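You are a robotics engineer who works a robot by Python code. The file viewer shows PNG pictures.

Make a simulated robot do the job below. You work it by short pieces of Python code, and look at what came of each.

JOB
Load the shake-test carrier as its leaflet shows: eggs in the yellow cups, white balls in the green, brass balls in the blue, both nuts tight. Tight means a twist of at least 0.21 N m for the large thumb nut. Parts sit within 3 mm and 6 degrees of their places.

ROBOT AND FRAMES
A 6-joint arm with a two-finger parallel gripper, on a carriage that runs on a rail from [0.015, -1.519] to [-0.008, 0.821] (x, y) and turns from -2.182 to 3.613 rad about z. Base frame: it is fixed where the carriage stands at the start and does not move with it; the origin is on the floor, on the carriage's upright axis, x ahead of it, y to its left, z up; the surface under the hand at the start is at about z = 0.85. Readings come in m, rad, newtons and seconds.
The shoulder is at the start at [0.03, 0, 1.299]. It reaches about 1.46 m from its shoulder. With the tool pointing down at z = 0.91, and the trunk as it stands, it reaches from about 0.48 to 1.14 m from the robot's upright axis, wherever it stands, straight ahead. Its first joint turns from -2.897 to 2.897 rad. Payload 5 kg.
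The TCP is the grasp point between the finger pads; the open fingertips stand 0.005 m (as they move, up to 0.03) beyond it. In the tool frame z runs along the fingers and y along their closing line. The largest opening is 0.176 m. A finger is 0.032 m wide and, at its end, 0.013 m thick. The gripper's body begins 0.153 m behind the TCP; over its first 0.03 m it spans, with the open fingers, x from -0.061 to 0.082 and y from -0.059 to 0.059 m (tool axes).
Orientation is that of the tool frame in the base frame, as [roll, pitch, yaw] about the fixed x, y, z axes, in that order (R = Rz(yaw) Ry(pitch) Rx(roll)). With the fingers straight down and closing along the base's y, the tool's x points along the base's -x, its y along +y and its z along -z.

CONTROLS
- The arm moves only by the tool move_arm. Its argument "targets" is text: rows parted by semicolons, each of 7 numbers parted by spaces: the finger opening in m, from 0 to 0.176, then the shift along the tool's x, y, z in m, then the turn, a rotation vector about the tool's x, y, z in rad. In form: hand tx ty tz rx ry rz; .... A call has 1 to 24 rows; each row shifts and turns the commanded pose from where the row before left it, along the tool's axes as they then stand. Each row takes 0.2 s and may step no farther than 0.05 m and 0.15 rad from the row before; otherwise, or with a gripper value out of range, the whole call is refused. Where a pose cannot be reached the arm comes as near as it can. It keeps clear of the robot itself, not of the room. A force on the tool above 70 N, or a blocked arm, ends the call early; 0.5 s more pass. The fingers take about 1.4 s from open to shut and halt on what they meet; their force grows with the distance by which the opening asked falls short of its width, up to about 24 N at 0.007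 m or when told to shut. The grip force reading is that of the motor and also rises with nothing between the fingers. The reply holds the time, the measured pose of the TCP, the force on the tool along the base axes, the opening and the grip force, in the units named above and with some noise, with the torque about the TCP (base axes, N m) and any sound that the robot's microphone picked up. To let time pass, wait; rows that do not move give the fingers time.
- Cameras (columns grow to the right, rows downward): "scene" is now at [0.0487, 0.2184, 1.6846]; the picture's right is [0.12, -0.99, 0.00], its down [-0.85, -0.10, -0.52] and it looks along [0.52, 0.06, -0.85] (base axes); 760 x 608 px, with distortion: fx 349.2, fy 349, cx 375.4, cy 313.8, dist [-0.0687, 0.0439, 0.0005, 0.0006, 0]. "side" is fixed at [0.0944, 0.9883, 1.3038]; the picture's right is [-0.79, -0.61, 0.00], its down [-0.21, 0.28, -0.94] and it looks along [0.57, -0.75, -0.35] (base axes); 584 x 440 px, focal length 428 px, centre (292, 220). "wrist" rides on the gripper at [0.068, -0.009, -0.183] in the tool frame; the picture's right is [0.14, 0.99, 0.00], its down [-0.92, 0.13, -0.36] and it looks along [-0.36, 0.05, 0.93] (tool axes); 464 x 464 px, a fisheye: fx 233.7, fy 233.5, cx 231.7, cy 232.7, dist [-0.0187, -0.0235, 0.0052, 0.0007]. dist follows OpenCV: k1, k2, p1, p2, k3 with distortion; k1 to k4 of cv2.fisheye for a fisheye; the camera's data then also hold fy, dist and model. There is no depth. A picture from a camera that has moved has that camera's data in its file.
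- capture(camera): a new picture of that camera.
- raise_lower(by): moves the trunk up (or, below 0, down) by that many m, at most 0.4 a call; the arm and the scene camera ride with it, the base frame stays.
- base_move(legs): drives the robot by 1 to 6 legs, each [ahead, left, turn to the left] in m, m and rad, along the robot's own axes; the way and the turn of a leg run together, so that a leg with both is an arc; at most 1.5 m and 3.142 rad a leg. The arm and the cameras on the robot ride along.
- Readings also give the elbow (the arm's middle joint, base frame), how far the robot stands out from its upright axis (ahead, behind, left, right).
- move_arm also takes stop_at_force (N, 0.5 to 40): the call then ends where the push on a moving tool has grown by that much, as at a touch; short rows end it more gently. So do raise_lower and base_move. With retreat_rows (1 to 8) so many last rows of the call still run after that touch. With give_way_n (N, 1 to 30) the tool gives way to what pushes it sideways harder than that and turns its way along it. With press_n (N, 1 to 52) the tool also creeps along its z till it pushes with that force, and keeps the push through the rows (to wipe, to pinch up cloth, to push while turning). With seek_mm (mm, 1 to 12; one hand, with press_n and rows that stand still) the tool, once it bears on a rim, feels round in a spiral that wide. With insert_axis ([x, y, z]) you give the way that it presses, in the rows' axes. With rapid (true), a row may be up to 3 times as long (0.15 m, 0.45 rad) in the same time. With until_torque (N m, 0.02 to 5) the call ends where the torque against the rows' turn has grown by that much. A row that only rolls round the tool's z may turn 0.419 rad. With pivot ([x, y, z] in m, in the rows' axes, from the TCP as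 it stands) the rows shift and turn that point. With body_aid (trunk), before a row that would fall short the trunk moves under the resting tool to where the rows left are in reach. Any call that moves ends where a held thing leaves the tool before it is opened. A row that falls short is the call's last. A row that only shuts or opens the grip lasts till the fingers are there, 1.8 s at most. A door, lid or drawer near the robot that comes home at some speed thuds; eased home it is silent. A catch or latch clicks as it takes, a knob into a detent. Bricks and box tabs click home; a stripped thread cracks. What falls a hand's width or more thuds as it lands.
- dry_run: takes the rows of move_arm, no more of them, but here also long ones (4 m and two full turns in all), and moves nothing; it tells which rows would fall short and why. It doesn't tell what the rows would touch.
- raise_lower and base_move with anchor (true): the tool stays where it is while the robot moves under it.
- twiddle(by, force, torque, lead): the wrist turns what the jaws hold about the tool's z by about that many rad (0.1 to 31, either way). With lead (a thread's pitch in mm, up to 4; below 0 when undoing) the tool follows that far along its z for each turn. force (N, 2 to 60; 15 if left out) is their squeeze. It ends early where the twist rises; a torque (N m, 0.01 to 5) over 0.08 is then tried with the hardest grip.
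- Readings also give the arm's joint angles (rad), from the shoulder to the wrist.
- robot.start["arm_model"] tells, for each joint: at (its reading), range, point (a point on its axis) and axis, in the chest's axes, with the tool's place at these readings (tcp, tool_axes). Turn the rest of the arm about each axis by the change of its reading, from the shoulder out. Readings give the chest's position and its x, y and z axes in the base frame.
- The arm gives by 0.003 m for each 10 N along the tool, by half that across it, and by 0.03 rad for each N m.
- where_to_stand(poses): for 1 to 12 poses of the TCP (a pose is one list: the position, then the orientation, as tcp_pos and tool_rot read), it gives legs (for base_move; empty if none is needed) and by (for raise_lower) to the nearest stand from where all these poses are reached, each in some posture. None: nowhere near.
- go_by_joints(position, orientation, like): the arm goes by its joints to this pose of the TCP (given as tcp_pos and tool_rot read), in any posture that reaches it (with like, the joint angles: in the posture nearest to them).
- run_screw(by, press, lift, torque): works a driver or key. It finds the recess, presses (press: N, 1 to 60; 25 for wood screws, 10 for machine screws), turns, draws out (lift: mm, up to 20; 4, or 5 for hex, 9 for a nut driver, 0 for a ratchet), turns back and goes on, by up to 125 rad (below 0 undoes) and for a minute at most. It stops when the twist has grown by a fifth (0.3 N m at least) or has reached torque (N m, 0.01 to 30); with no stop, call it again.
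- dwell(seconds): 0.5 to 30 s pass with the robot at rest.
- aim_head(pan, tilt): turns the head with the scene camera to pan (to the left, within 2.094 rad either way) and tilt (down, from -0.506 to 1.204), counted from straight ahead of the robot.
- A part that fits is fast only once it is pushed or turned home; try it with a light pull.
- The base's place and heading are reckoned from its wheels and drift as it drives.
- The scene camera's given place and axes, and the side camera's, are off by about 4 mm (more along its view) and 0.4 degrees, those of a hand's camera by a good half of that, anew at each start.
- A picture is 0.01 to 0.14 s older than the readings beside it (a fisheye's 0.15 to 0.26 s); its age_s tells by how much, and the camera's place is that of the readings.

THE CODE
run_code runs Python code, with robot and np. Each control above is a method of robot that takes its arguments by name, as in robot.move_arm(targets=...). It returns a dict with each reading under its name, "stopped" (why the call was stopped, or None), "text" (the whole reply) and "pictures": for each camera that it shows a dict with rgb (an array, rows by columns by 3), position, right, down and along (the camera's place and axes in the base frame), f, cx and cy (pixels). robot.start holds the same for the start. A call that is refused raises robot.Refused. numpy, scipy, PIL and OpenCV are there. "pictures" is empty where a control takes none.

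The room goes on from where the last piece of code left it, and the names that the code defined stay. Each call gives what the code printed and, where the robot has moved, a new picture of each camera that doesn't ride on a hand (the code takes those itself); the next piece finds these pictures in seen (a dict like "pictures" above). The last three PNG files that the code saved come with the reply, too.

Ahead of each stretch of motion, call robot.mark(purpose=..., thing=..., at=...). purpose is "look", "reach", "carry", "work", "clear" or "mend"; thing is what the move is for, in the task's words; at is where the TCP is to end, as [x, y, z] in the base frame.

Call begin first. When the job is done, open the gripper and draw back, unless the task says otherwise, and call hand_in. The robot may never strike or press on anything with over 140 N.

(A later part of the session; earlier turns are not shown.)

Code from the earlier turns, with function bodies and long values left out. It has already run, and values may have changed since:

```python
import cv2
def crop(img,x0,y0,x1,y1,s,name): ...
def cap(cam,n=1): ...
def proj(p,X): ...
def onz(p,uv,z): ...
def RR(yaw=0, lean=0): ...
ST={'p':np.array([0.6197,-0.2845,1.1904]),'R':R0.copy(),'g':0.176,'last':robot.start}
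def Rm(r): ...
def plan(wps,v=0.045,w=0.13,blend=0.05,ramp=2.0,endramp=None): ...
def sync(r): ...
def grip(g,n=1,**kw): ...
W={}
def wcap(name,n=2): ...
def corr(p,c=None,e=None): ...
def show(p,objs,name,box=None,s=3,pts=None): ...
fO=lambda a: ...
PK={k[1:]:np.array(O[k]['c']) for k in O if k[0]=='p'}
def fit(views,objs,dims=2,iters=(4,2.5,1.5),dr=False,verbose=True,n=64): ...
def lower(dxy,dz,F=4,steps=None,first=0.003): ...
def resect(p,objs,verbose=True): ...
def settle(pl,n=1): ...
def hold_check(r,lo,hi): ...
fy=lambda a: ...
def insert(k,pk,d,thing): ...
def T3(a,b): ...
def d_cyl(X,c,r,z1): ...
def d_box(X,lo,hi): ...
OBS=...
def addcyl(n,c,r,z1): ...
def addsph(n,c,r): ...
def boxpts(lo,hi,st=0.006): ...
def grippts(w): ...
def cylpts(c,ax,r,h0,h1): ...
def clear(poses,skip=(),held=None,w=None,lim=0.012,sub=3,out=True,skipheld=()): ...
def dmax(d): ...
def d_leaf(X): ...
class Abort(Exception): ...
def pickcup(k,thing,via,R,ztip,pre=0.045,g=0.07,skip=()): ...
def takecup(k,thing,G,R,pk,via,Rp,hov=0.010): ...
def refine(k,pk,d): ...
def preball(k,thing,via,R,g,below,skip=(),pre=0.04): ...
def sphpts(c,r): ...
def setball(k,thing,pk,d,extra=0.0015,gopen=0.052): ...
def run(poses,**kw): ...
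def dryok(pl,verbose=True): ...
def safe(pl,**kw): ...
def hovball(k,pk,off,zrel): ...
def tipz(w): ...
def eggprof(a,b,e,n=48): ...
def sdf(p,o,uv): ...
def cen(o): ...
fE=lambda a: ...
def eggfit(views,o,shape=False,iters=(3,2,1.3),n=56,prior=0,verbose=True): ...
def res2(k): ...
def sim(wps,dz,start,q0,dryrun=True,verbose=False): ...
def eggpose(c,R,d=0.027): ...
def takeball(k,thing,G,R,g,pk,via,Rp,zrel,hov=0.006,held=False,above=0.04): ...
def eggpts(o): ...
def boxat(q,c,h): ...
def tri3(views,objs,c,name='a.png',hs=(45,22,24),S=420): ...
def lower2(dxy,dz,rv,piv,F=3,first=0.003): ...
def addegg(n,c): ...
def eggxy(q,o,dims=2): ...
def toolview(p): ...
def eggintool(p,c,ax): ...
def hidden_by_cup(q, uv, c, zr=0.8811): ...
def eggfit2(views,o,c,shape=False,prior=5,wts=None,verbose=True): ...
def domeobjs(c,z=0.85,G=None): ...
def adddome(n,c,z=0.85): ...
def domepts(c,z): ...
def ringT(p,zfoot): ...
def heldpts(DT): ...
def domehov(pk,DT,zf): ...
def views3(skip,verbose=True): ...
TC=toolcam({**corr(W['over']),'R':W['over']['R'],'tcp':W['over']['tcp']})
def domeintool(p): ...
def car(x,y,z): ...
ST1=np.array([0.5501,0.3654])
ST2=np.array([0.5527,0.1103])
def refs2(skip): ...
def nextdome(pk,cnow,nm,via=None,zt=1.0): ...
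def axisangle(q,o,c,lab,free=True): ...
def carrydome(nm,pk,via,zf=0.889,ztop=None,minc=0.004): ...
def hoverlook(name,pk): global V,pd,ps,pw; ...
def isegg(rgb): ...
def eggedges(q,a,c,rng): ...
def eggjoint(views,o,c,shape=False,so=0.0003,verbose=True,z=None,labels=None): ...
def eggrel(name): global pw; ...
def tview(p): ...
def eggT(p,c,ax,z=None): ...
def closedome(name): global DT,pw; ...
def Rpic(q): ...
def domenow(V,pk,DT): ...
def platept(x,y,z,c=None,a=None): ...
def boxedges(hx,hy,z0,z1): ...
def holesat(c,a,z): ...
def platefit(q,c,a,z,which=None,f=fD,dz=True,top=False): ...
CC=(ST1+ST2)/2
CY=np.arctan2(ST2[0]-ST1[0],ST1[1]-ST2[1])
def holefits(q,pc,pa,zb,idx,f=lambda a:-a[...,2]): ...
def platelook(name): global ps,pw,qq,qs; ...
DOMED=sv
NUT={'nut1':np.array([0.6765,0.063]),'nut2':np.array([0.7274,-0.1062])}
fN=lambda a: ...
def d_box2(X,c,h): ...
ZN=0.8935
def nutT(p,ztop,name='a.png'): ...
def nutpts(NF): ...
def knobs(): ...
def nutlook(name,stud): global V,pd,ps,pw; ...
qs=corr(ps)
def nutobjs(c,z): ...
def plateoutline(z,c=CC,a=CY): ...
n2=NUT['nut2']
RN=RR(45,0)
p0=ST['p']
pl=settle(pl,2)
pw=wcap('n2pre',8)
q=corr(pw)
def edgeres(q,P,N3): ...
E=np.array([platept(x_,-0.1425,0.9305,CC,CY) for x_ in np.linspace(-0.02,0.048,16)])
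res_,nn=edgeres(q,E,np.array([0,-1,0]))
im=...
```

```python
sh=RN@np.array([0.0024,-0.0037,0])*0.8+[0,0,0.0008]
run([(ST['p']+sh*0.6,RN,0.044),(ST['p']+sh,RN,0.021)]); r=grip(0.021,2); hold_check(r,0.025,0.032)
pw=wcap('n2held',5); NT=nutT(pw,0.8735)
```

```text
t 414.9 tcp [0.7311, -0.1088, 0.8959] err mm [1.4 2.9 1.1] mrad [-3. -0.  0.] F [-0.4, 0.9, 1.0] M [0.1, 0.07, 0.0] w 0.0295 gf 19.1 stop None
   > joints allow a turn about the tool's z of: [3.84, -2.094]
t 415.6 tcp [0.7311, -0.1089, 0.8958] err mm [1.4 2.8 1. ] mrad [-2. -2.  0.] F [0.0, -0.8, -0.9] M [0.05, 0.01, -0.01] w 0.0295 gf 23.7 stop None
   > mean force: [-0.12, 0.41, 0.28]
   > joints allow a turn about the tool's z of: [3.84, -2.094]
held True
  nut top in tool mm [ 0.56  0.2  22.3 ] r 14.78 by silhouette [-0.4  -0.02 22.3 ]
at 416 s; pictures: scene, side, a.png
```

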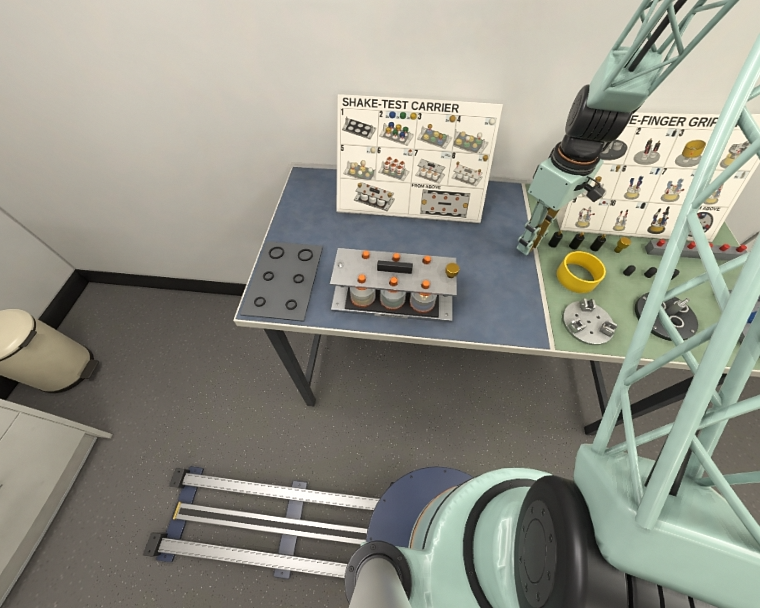

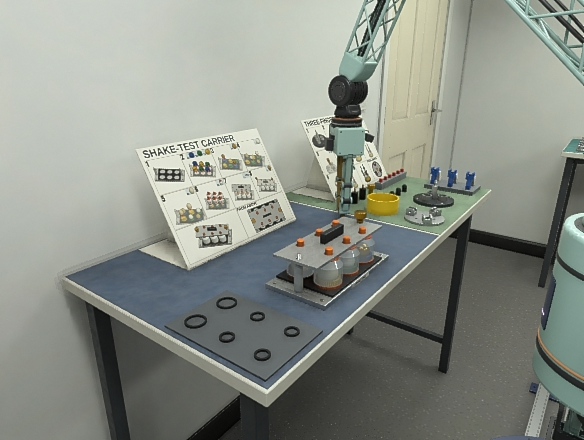

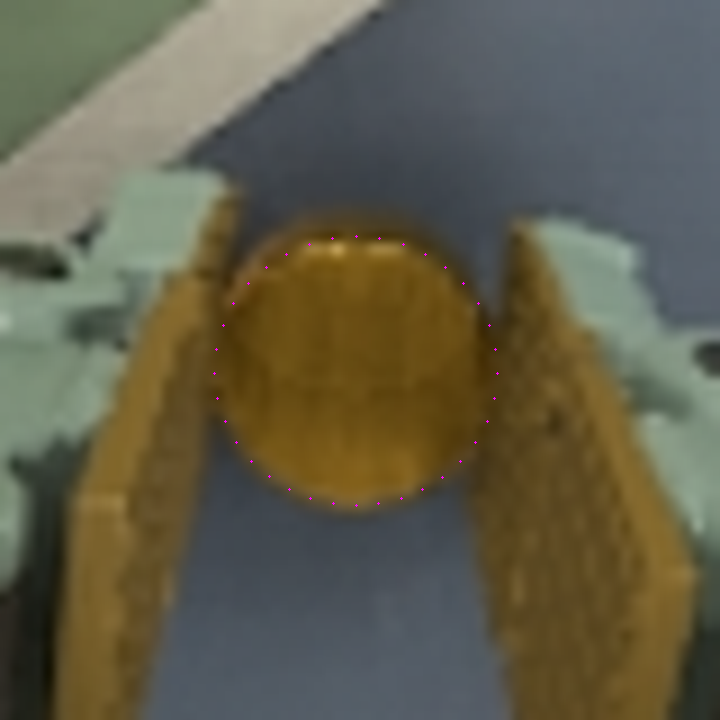

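```python
NF=np.array([0.001,0.0002,pw['tcp'][2]-0.85]); print(NF)
OBS.pop('nut2'); RS_=RR(145,0); hov=np.r_[ST1,0.9505]-RS_@NF; p0=ST['p']
wps=[(p0+[-0.008,0.02,0.07],RR(52)),((0.66,0.11,1.02),RR(90)),(np.r_[hov[:2],1.02],RS_),(hov,RS_)]
pl=settle(plan(wps,blend=0.03,endramp=4),2); safe(pl,held=nutpts(NF),w=0.03,minc=0.003); clear(pl,held=nutpts(NF),w=0.03,lim=0.025)
robot.mark(purpose='carry',thing='thumb nut',at=list(np.r_[ST1,0.94]-RS_@NF))
r=run(pl)
def knobs(): return [dict(t='cyl',c=DOMED[k],z0=0.931,z1=0.9435,r=0.008,f=fO) for k in DOMED]
c=nutlook('n2hov',ST1)
```

```text
[0.001  0.0002 0.0458]
rows 20 max joint step 0.07 min [-0.61  0.48  0.    1.97 -0.    0.46 -1.92] max [ 0.15  0.71  0.    2.12 -0.    0.56 -0.97]
clear mm: {'held>table': (np.float64(4.4), 0), 'held>studL': (np.float64(4.5), 17)}
clear mm: {'held>table': (np.float64(4.4), 0), 'held>studL': (np.float64(4.5), 17), 'table': (np.float64(18.2), 0), 'held>plate': (np.float64(19.8), 17), 'studL': (np.float64(20.8), 17), 'held>studL_': (np.float64(24.0), 17)}
t 419.7 tcp [0.548, 0.3674, 0.9964] err mm [-1.4  1.3  0.1] mrad [ 2. -2.  7.] F [0.1, 0.2, -0.9] M [0.04, -0.02, -0.02] w 0.0295 gf 23.5 stop None
   > mean force: [0.1, 0.33, -1.67]
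   > joints allow a turn about the tool's z of: [4.887, -1.047]
  fit mm [ 3.32  1.74 -0.96] n 295 inl 156 med -0.17 mad 0.67
  fit mm [-0.62 -0.2 ] n 376 inl 239 med -0.36 mad 0.54
  fit mm [ 1.41 -1.95] n 303 inl 184 med -0.33 mad 0.60
  nut foot by wrist: off mm [-3.1  2.5] z 0.9514  by joints [-1.3  1.3] z 0.9506
at 420 s; pictures: scene, side, a.png, b.png
```

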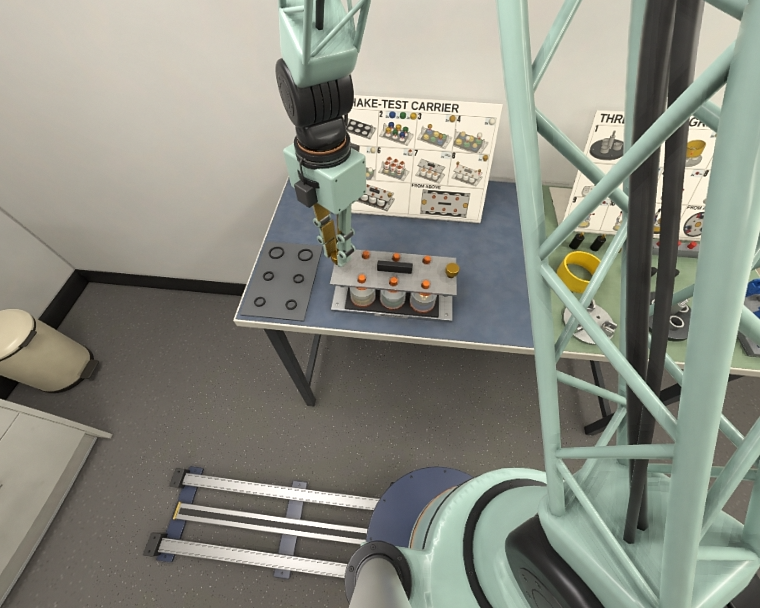

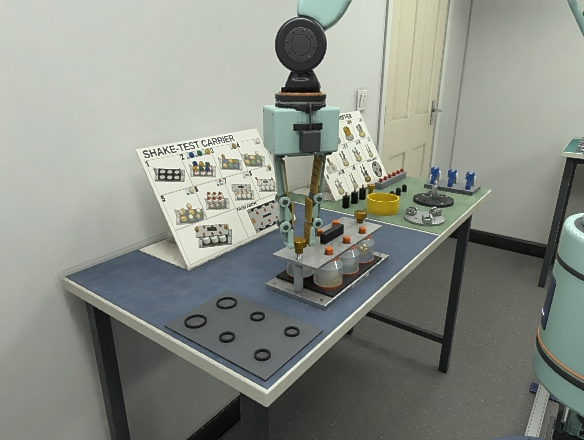

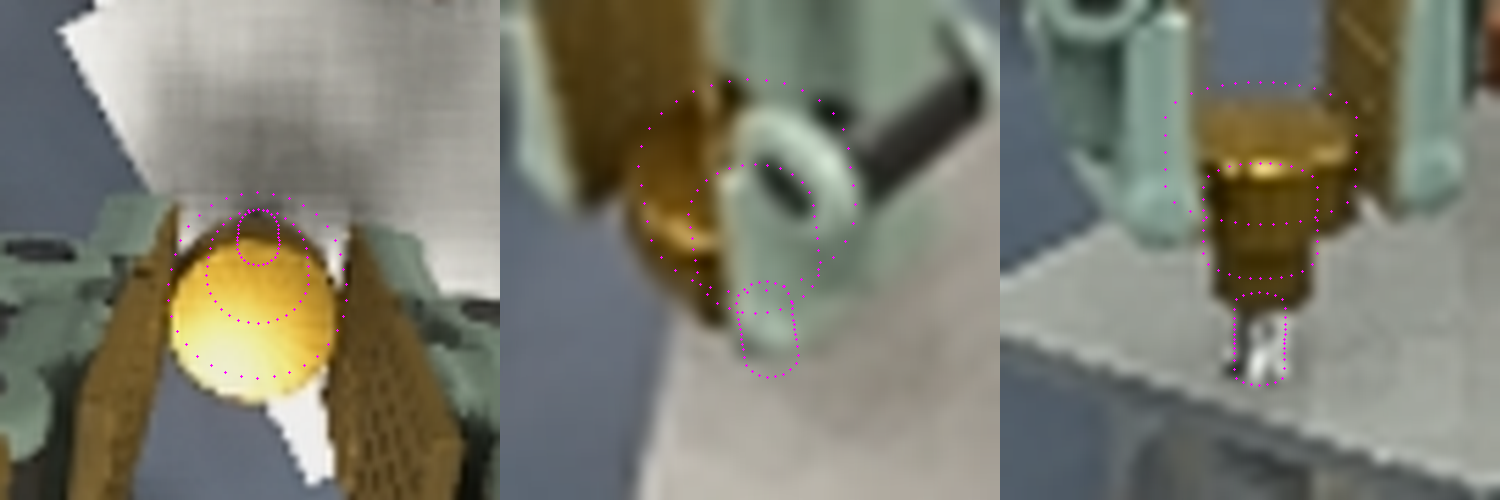

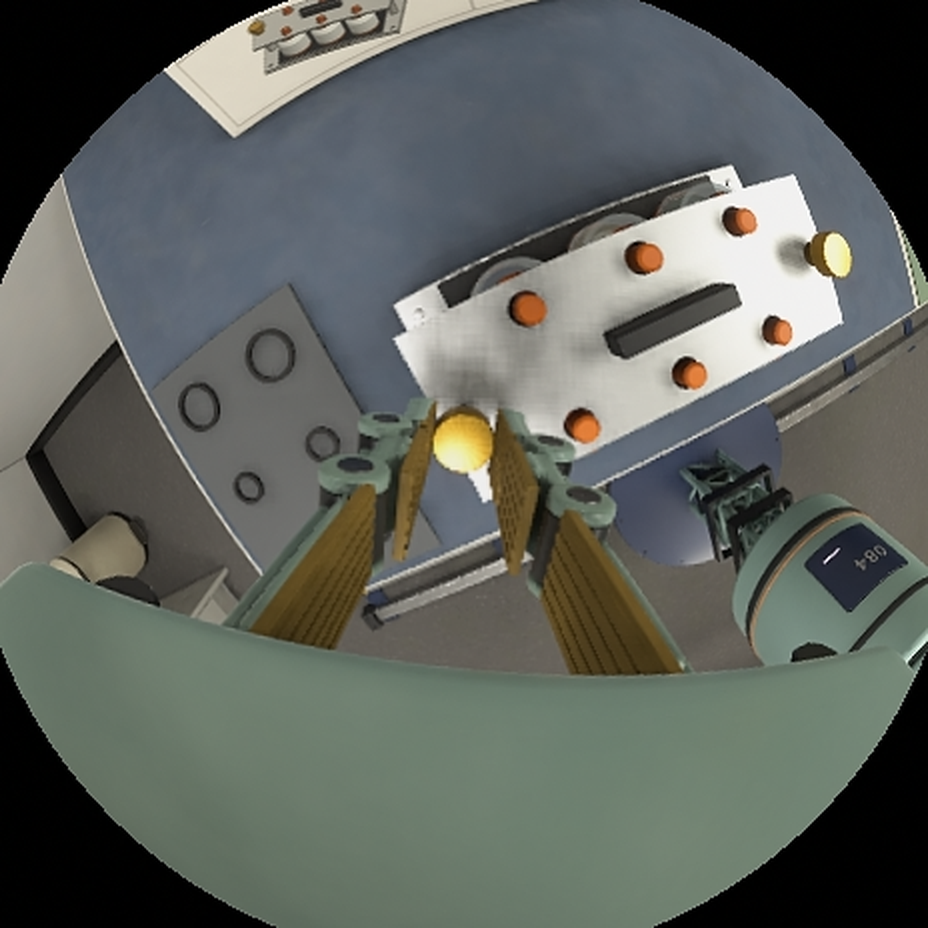

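```python
r=lower([0.0018,-0.0016],0.012,F=3,first=0.0005); ST['R']=RS_
c=nutlook('n2on',ST1)
```

```text
t 421.0 tcp [0.5506, 0.3649, 0.9919] err mm [-0.6  0.4  7.6] mrad [ 1. -2.  7.] F [-1.1, 0.1, 0.1] M [0.01, -0.01, 0.03] w 0.0295 gf 23.1 stop stopped in row 4: the force on the tool changed by as much as was asked; the commanded pose now lies on the row's line, as far along as the tool got
   > joints allow a turn about the tool's z of: [4.887, -1.047]
   > stopped in row 4: the force on the tool changed by as much as was asked; the commanded pose now lies on the row's line, as far along as the tool got
  fit mm [ 3.17 -0.3  -1.99] n 295 inl 208 med -0.07 mad 0.34
  fit mm [-0.62 -0.16] n 369 inl 253 med -0.33 mad 0.49
  fit mm [ 1.66 -2.56] n 299 inl 210 med -0.33 mad 0.53
  nut foot by wrist: off mm [-0.3  1.5] z 0.9472  by joints [ 1.3 -1.2] z 0.9461
at 421 s; pictures: scene, side, a.png, b.png
```

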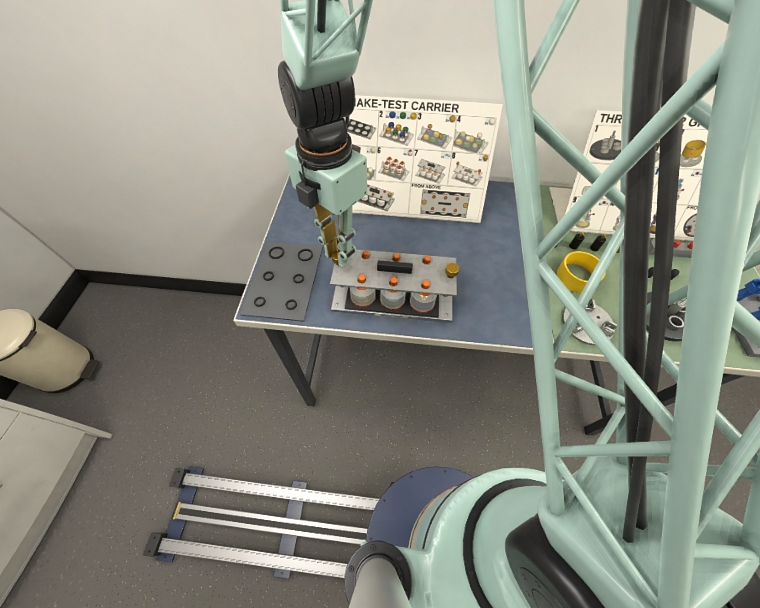

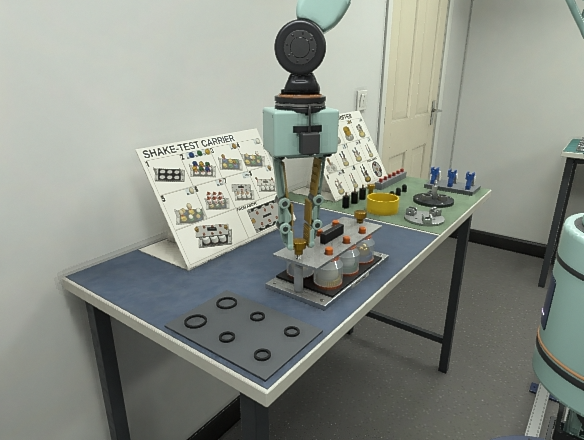

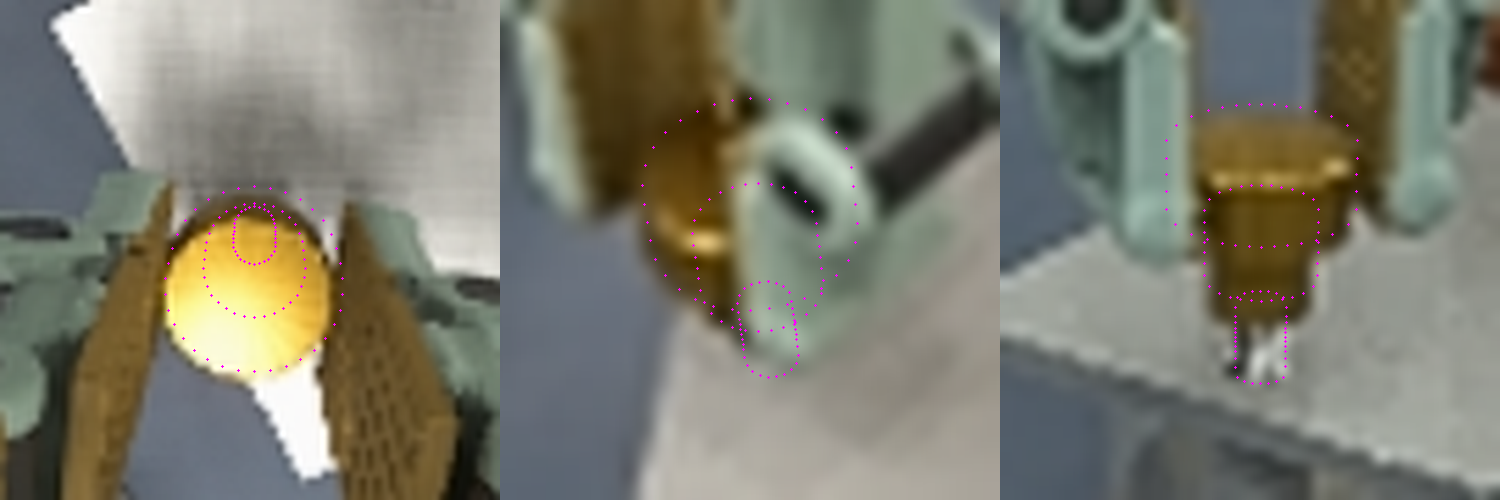

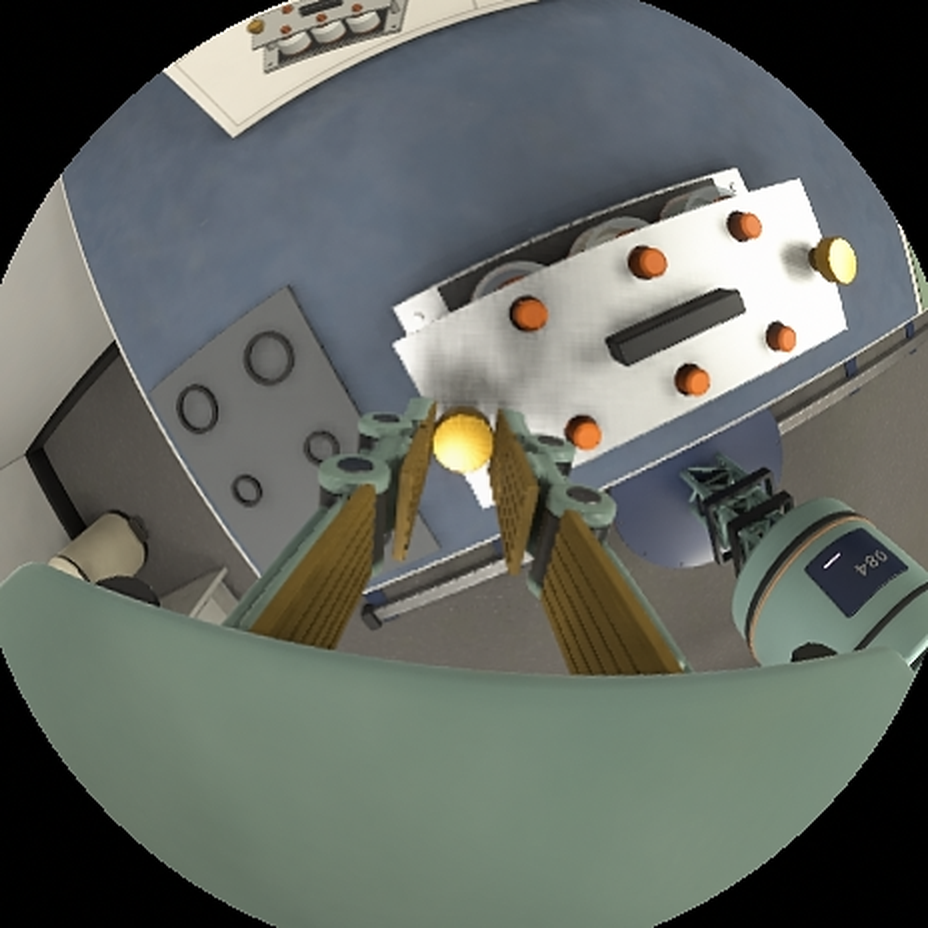

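```python
robot.mark(purpose='work',thing='thumb nut',at=list(ST['p']-[0,0,0.012]))
r=grip(ST['g'],2,press_n=6,seek_mm=2.5); sync(r)
c=nutlook('n2seek',ST1); NT=nutT(pw,pw['tcp'][2]-0.0223,'b.png')
```

```text
t 424.8 tcp [0.5509, 0.3646, 0.9863] err mm [ 0.3 -0.3 -5.6] mrad [-1. 21.  5.] F [-0.3, 0.3, 0.2] M [0.08, -0.07, -0.03] w 0.0291 gf 23.3 stop stopped in row 2: it sank and bears again, or is held from two sides; the commanded pose is now the measured one
   > mean force: [-0.56, -0.34, 3.52]
   > joints allow a turn about the tool's z of: [4.887, -1.047]
   > the tool went since the first touch: [0.0015, -0.0014, -0.0059]
   > stopped in row 2: it sank and bears again, or is held from two sides; the commanded pose is now the measured one
  fit mm [ 1.14  0.17 -1.76] n 288 inl 213 med -0.11 mad 0.43
  fit mm [-0.65 -0.25] n 373 inl 249 med -0.36 mad 0.53
  fit mm [ 1.07 -1.67] n 304 inl 188 med -0.35 mad 0.59
  nut foot by wrist: off mm [0.5 0. ] z 0.9414  by joints [ 0.5 -1.6] z 0.9405
  nut top in tool mm [-0.36  0.24 22.31] r 14.38 by silhouette [-0.8   0.52 22.33]
at 425 s; pictures: scene, side, a.png, b.png
```

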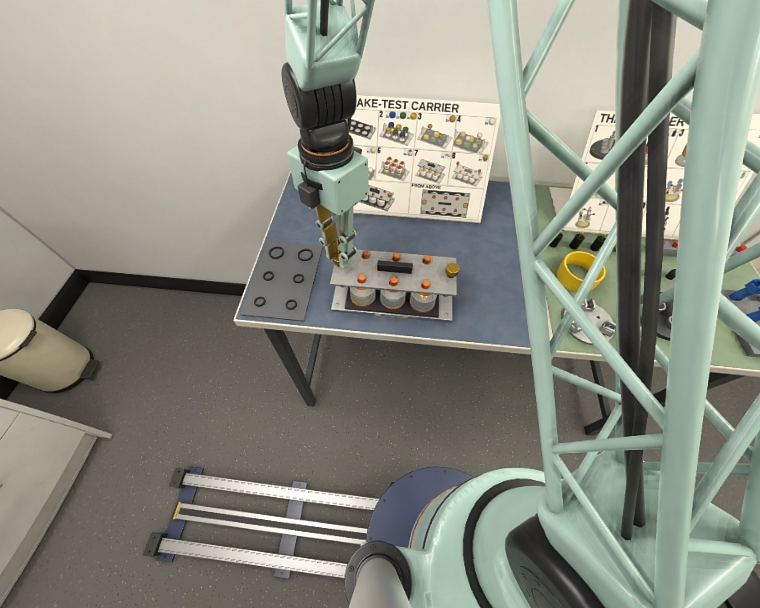

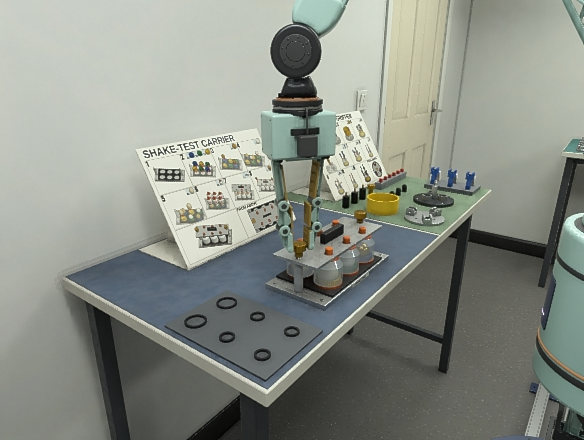

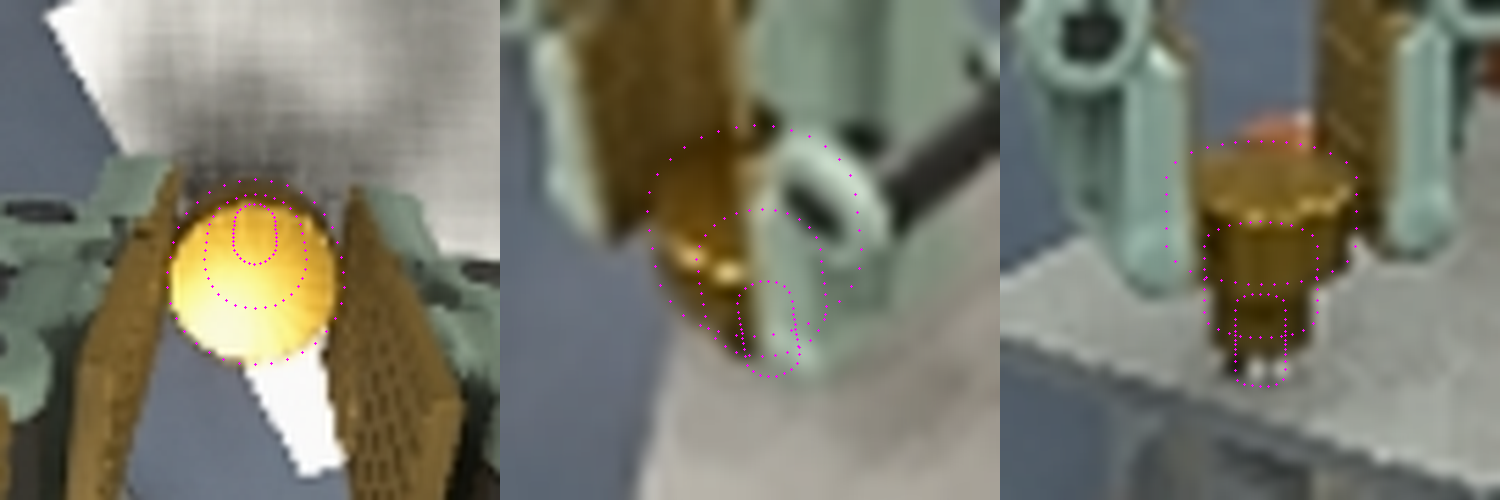

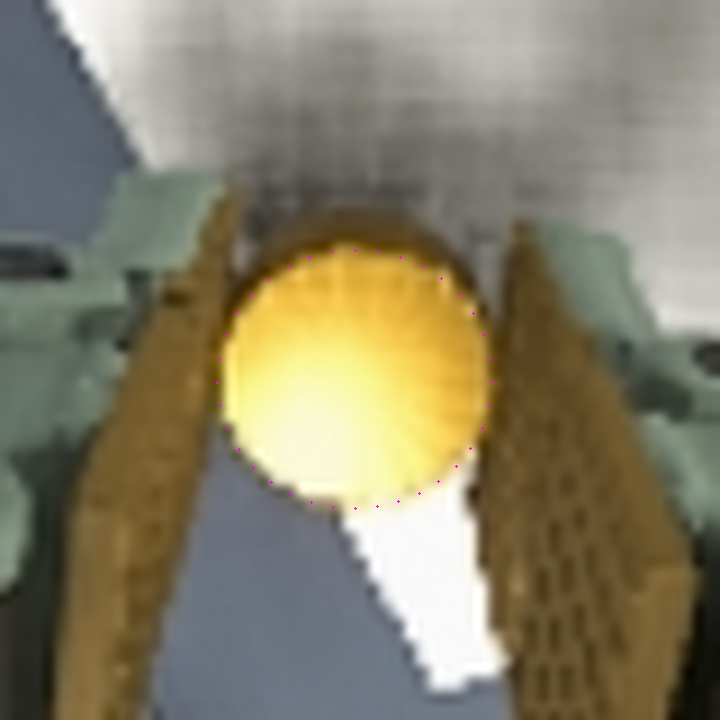

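```python
Rn=Rm(ST['last']); z0=ST['last']['tcp_pos'][2]
ax=np.cross(Rn[:,2],[0,0,-1.]); rv=Rn.T@ax; print(ax,rv)
rows=['0.021 0 0 0 %.4f %.4f 0.10'%(rv[0],rv[1])]+['0.021 0 0 0 0 0 %.3f'%a for a in [0.3]+[0.4]*9+[0.3,0.25,0.1]]
r=robot.move_arm(targets=';'.join(rows),press_n=4,pivot=[0.0005,0.0002,0.035],until_torque=0.15); ST['last']=r; print(r['text']); sync(r)
print('dz mm',(r['tcp_pos'][2]-z0)*1e3)
pw=wcap('n2t1',4); NT=nutT(pw,pw['tcp'][2]-0.0209); pd=cap('side',4); crop(pd['rgb'],270,220,340,275,14,'b.png')
```

```text
[ 0.0007 -0.0211  0.    ] [0.0126 0.017  0.    ]
time_s: 432.6
tcp_pos: [0.5512, 0.3647, 0.9838]
tool_rot: [-3.14, -0.003, 1.024]
force: [-3.0, 5.5, 2.2]
moment: [0.17, 0.04, 0.03]
gripper_width: 0.0294
gripper_force: 23.0
joint angles: [-0.609, 0.545, 0.0, 2.107, 0.007, 0.489, 2.721]
elbow: [0.3387, 0.2178, 1.7121]
joints allow a turn about the tool's z of: [0.175, -5.76]
trunk travel left (down, up): [-0.146, 0.204]
robot x, y, heading: [0.0007, 0.0012, -0.002]
stands out: [0.624, 0.247, 1.052, 1.75]
chest position: [-0.0002, -0.0002, 1.1792]
chest axes: [[1.0, 0.0, 0.0001], [0.0, 1.0, -0.0001], [-0.0001, 0.0001, 1.0]]
head pan, tilt: [0.12, 1.018]
dz mm -2.4999999999999467
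  nut top in tool mm [ 0.96 -0.01 20.9 ] r 14.43 by silhouette [ 0.08  0.13 20.9 ]
at 433 s; pictures: scene, side, a.png, b.png
```

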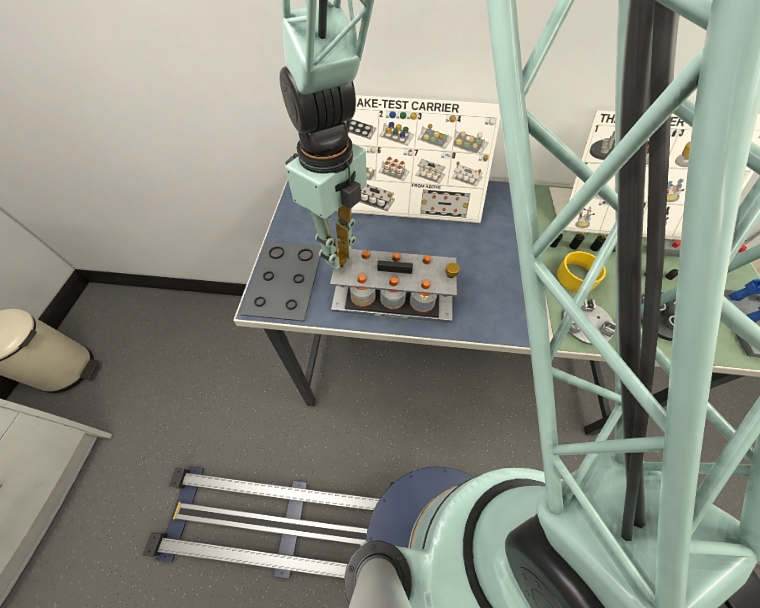

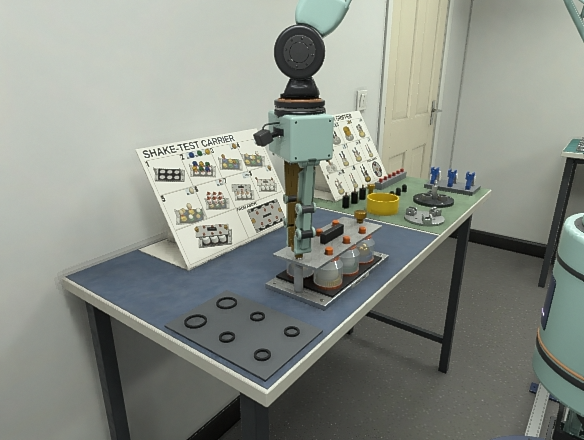

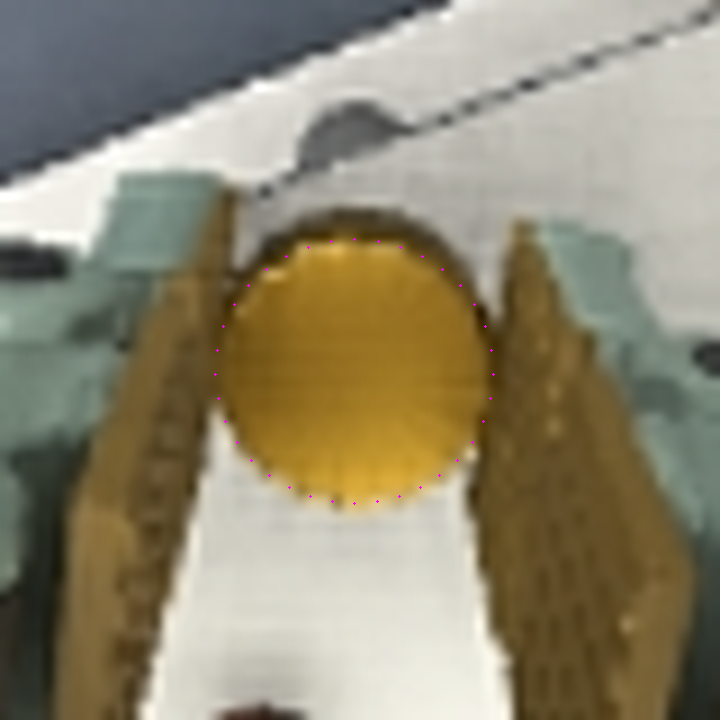

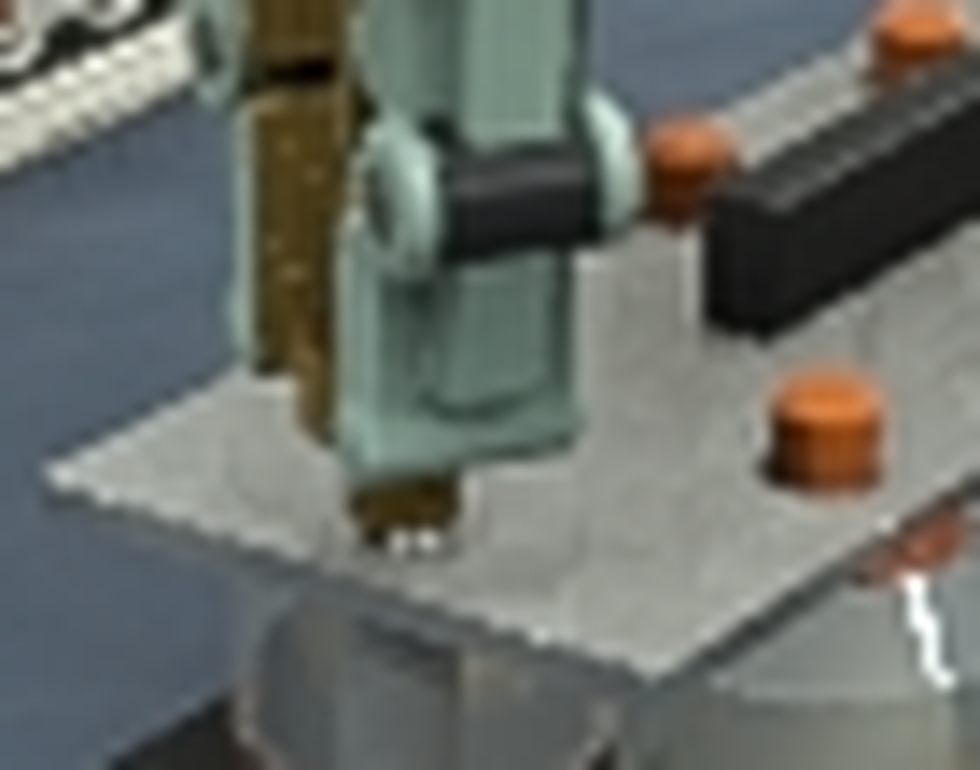

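```python
Rn=Rm(r); d=Rn.T@np.array([-0.0004,0.0007,0])
rows=['0.038 0 0 0 0 0 0','0.038 %.5f %.5f 0 0 0 -0.14'%(d[0],d[1])]+['0.038 0 0 0 0 0 -%.2f'%a for a in [0.3]+[0.4]*6+[0.2]]+['0.038 0 0 0 0 0 0']*2
r=robot.move_arm(targets=';'.join(rows)); ST['last']=r; sync(r); ST['g']=0.038; print(r['text'])
pw=wcap('n2t2',4); NT=nutT(pw,pw['tcp'][2]-0.0205)
```

```text
time_s: 436.2
tcp_pos: [0.5506, 0.3653, 0.9831]
tool_rot: [-3.14, 0.001, -2.212]
force: [1.1, 0.2, -0.4]
mean force: [-0.27, 0.07, -0.21]
moment: [0.0, 0.0, -0.04]
gripper_width: 0.0376
gripper_force: 0.0
joint angles: [-0.613, 0.548, 0.0, 2.108, -0.002, 0.485, -0.314]
elbow: [0.3378, 0.2179, 1.7114]
joints allow a turn about the tool's z of: [3.316, -2.618]
trunk travel left (down, up): [-0.146, 0.204]
robot x, y, heading: [0.0007, 0.0012, -0.002]
stands out: [0.622, 0.247, 1.053, 1.75]
chest position: [-0.0001, -0.0002, 1.1792]
chest axes: [[1.0, 0.0, 0.0], [0.0, 1.0, -0.0001], [0.0, 0.0001, 1.0]]
head pan, tilt: [0.12, 1.018]
  nut top in tool mm [ 0.5  -0.54 20.5 ] r 14.45 by silhouette [-0.12 -0.91 20.5 ]
at 436 s; pictures: scene, side, a.png
```

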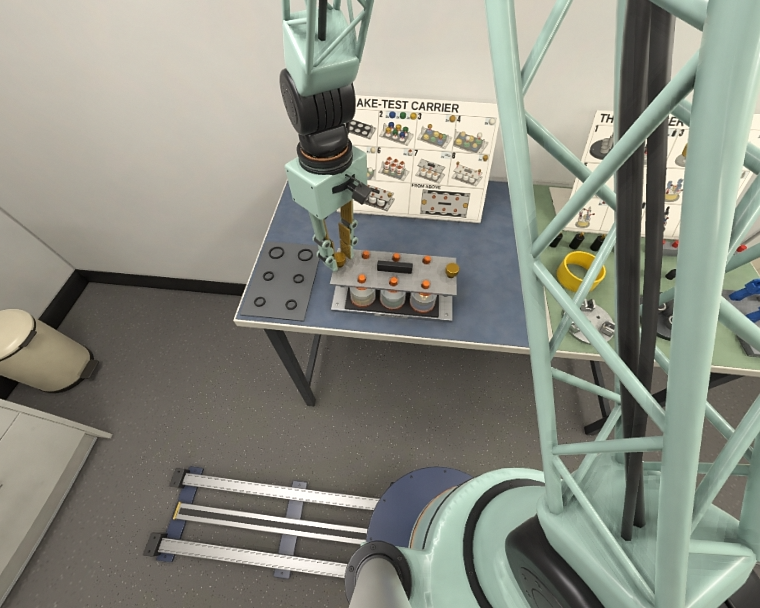

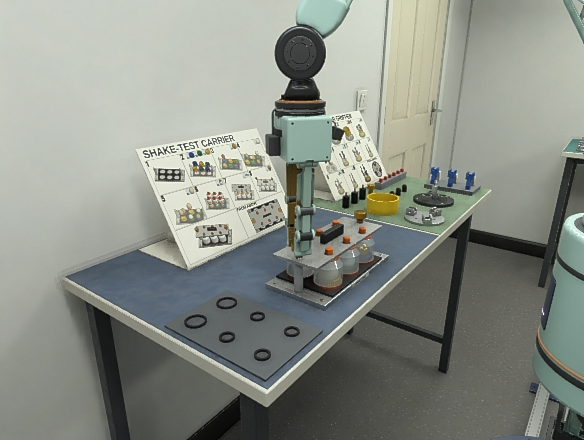

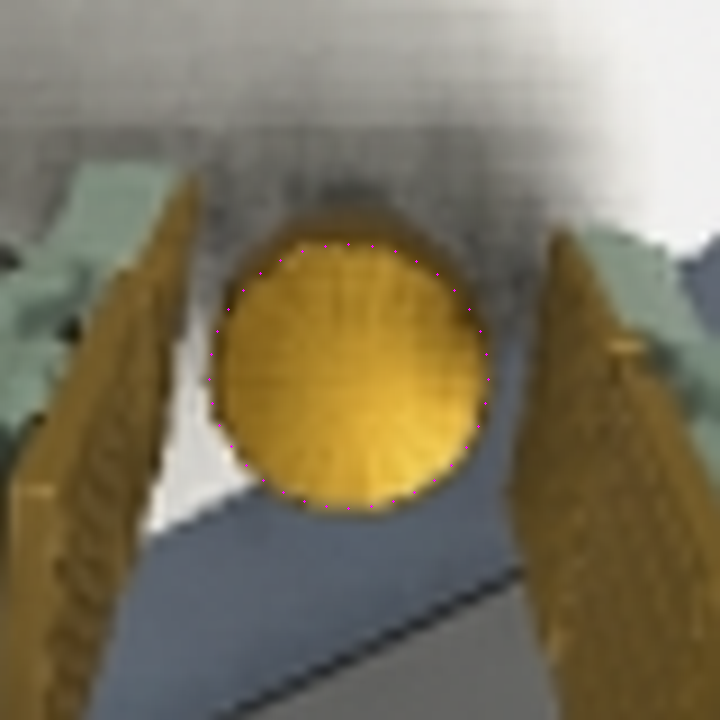

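```python
z0=ST['last']['tcp_pos'][2]
robot.mark(purpose='work',thing='thumb nut',at=[ST1[0],ST1[1],z0-0.0048])
r=robot.twiddle(by=31,force=15,torque=0.32,lead=1.25); ST['last']=r; sync(r); print(r['text']); print('dz mm',(r['tcp_pos'][2]-z0)*1e3)
pw=wcap('n2t3',4); pd=cap('side',10); qd=corr(pd); qd['position']=qd['position']-np.array([0.001,-0.0015,0])
def nutobjs(c,z): return [dict(t='cyl',c=np.array(c),z0=z+0.014,z1=z+0.027,r=0.015,f=fN),dict(t='cyl',c=np.array(c),z0=z,z1=z+0.014,r=0.008,f=fN)]
show(qd,nutobjs(ST1,0.9305)+nutobjs(ST2,0.9305)+[plateoutline(0.9305)],'a.png',(265,200,395,310),10); crop(pw['rgb'],0,0,464,464,2,'b.png')
```

```text
time_s: 518.2
tcp_pos: [0.5517, 0.3653, 0.9802]
tool_rot: [-3.138, 0.014, -2.512]
force: [1.2, 0.6, -0.3]
mean force: [0.06, 0.01, 0.15]
moment: [-0.01, 0.02, -0.02]
gripper_width: 0.0447
gripper_force: 0.1
joint angles: [-0.613, 0.548, 0.0, 2.119, -0.007, 0.463, -0.01]
elbow: [0.3357, 0.217, 1.7102]
trunk travel left (down, up): [-0.146, 0.204]
robot x, y, heading: [0.0007, 0.0012, -0.002]
stands out: [0.619, 0.247, 1.053, 1.75]
chest position: [-0.0001, -0.0003, 1.1792]
chest axes: [[1.0, 0.0, 0.0], [0.0, 1.0, 0.0], [0.0, 0.0, 1.0]]
head pan, tilt: [0.12, 1.018]
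fingers rolled: 20.996
strokes: 10
stopped: the twist at the wrist rose to the torque asked for
dz mm -2.9000000000000137
at 518 s; pictures: scene, side, a.png, b.png
```

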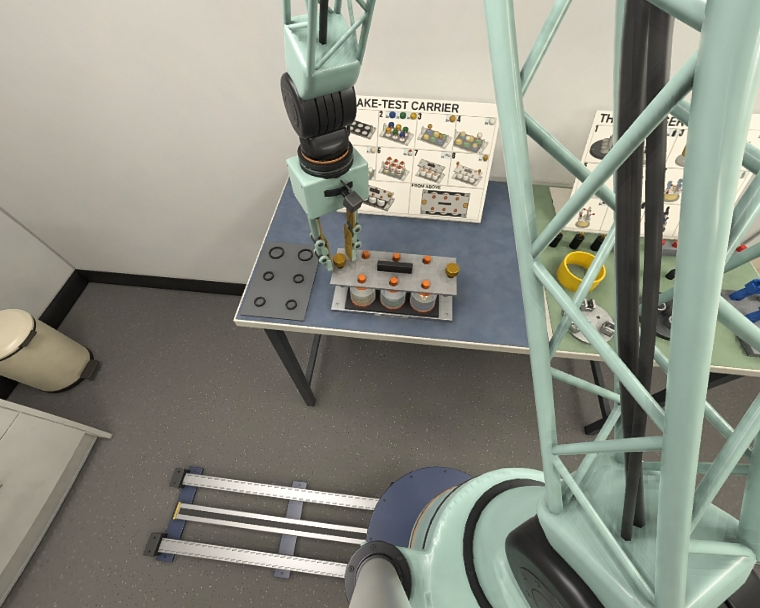

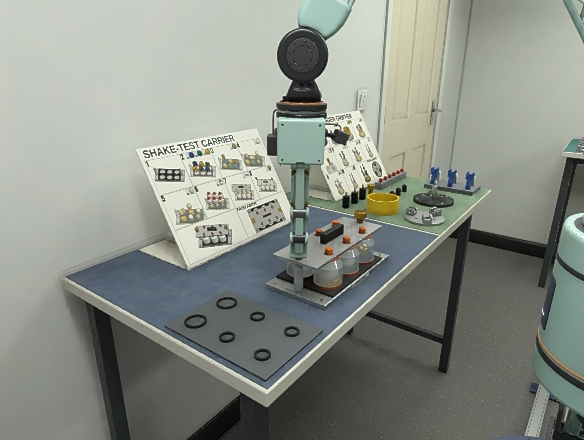

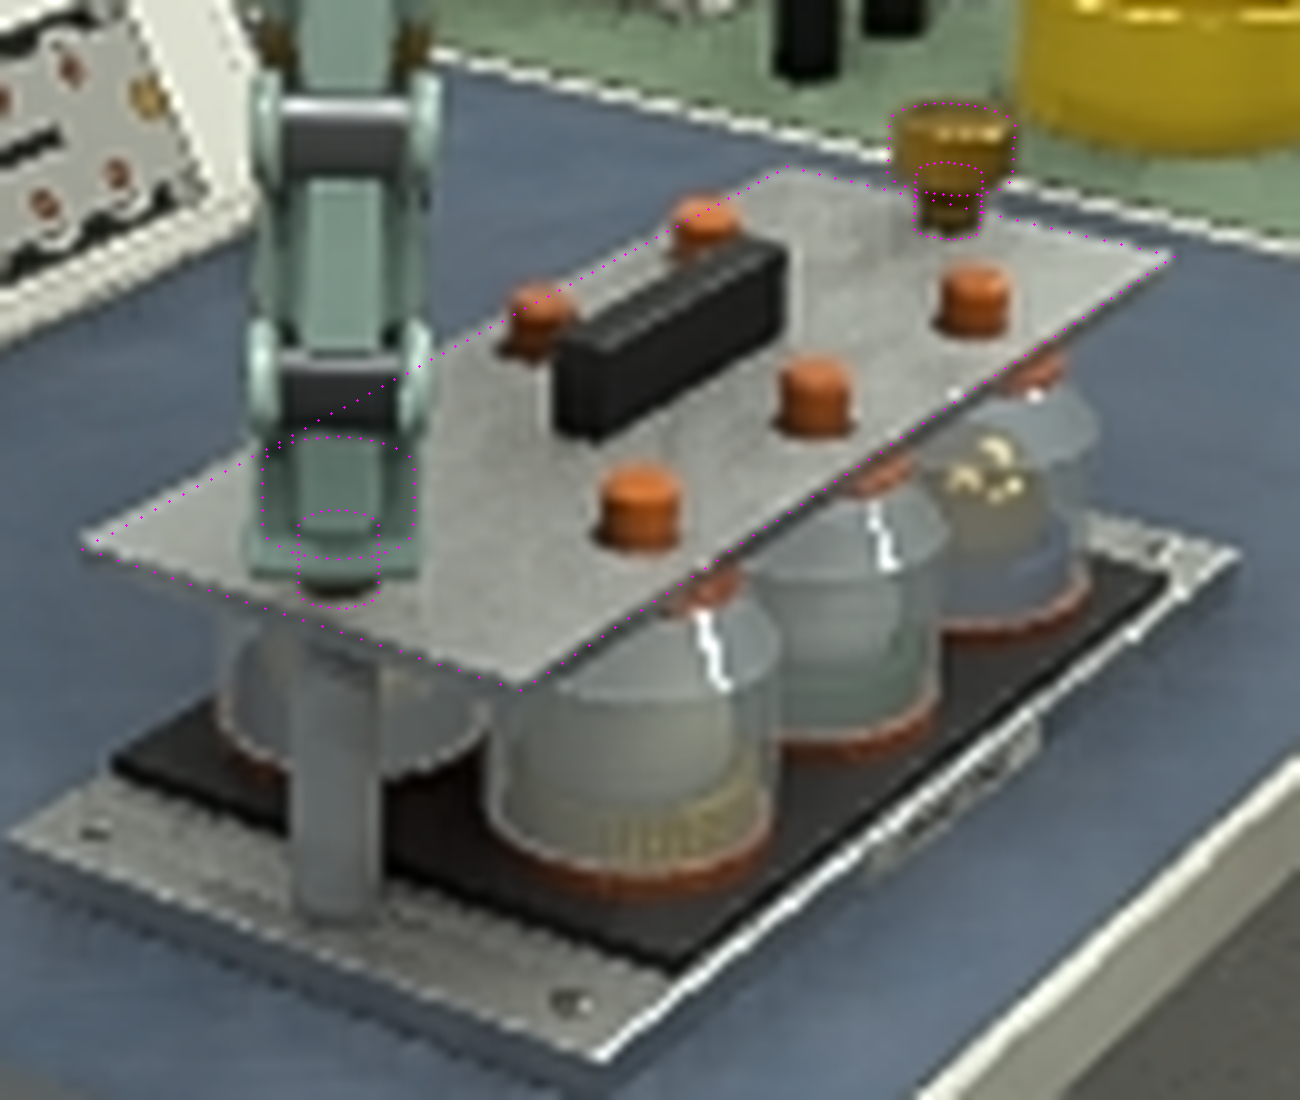

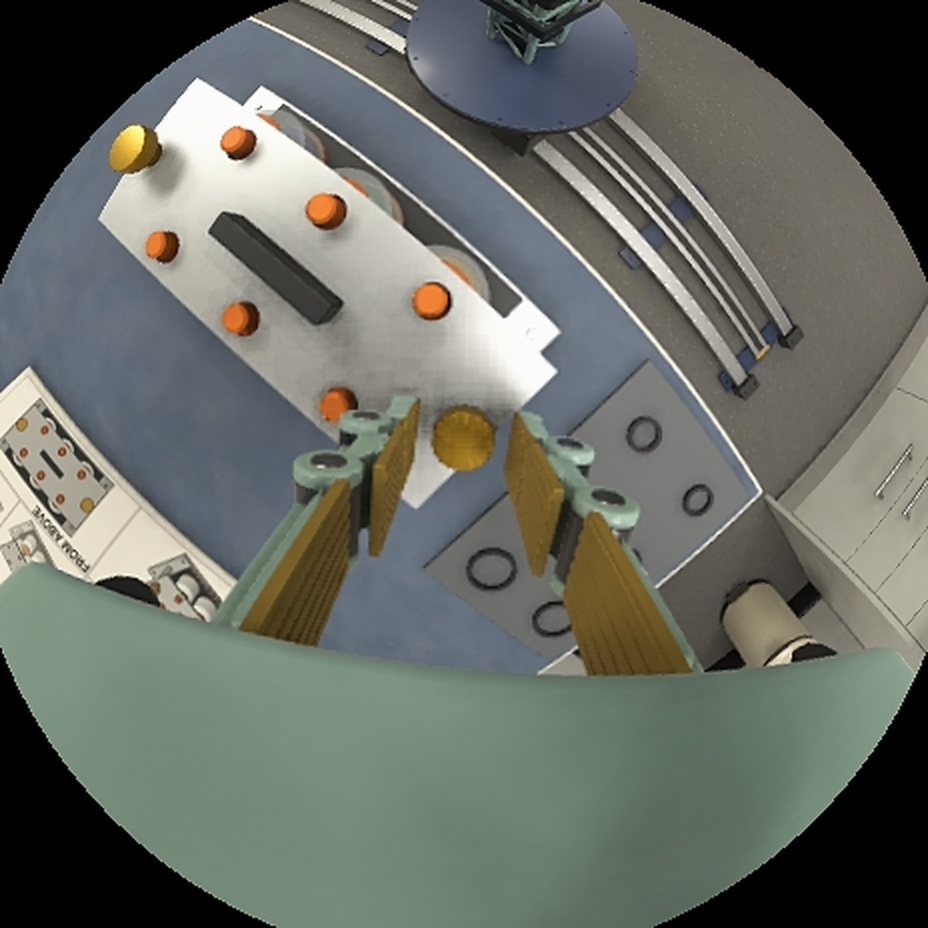

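```python
addcyl('nutL',ST1,0.015,0.958); p0=ST['p']; ST['g']=0.045
pl=plan([(p0+[0,0,0.06],None,0.045),(p0+[0.04,0.05,0.15],None,0.06)],blend=0.03); pl=settle(pl,2); safe(pl,minc=0.002)
robot.mark(purpose='clear',thing='thumb nut',at=list(pl[-1][0]))
r=run(pl)
pw=wcap('end',6); pd=cap('side',12); ps=cap('scene',12)
qd=corr(pd); qd['position']=qd['position']-np.array([0.001,-0.0015,0]); qs=corr(ps); qs['position']=qs['position']-np.array([0.0005,-0.0001,0])
show(qd,nutobjs(ST1,0.9305)+nutobjs(ST2,0.9305)+[plateoutline(0.9305)],'a.png',(260,200,395,310),10)
crop(ps['rgb'],320,235,470,330,9,'b.png'); crop(pw['rgb'],0,0,464,464,2,'c.png')
qw=resect(pw,knobs())
for k,o in zip(DOMED,knobs()):
    x,L=fit([qw,qs],o,dims=2,iters=(1.5,1.1),verbose=False); print(k,'knob off pocket mm',((L[0]['c']-PK[k])*1e3).round(1))
for nm,c_ in (('L',ST1),('R',ST2)):
    x,L=fit([qw,qs,qd],nutobjs(c_,0.9305)[:1],dims=3,iters=(2,1.2),verbose=False); print('nut',nm,(x*1e3).round(1))
```

```text
rows 8 max joint step 0.09 min [-0.64  0.44  0.    1.87 -0.01  0.5  -0.01] max [-0.61  0.52  0.    2.11 -0.01  0.81  0.01]
clear mm: {'nutL': (np.float64(6.4), 0)}
t 519.9 tcp [0.5907, 0.4158, 1.1287] err mm [-1.   0.5 -1.5] mrad [-0.  0. -2.] F [0.5, -0.2, -0.4] M [-0.04, 0.03, 0.01] w 0.0597 gf 0.1 stop None
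   > mean force: [0.26, -0.19, 0.23]
   > joints allow a turn about the tool's z of: [2.967, -2.967]
  fit mm [ 2.51 -2.4  -2.19] n 324 inl 212 med -0.32 mad 0.49
bL knob off pocket mm [-0.2  0.6]
fR knob off pocket mm [-0.1  0. ]
bR knob off pocket mm [ 0.1 -0.7]
fL knob off pocket mm [0.2 0. ]
fM knob off pocket mm [0.7 0.2]
bM knob off pocket mm [-0.5  0.3]
nut L [0.7 0.1 0.8]
nut R [-0.8 -2.   1.1]
at 520 s; pictures: scene, side, a.png, b.png, c.png
```

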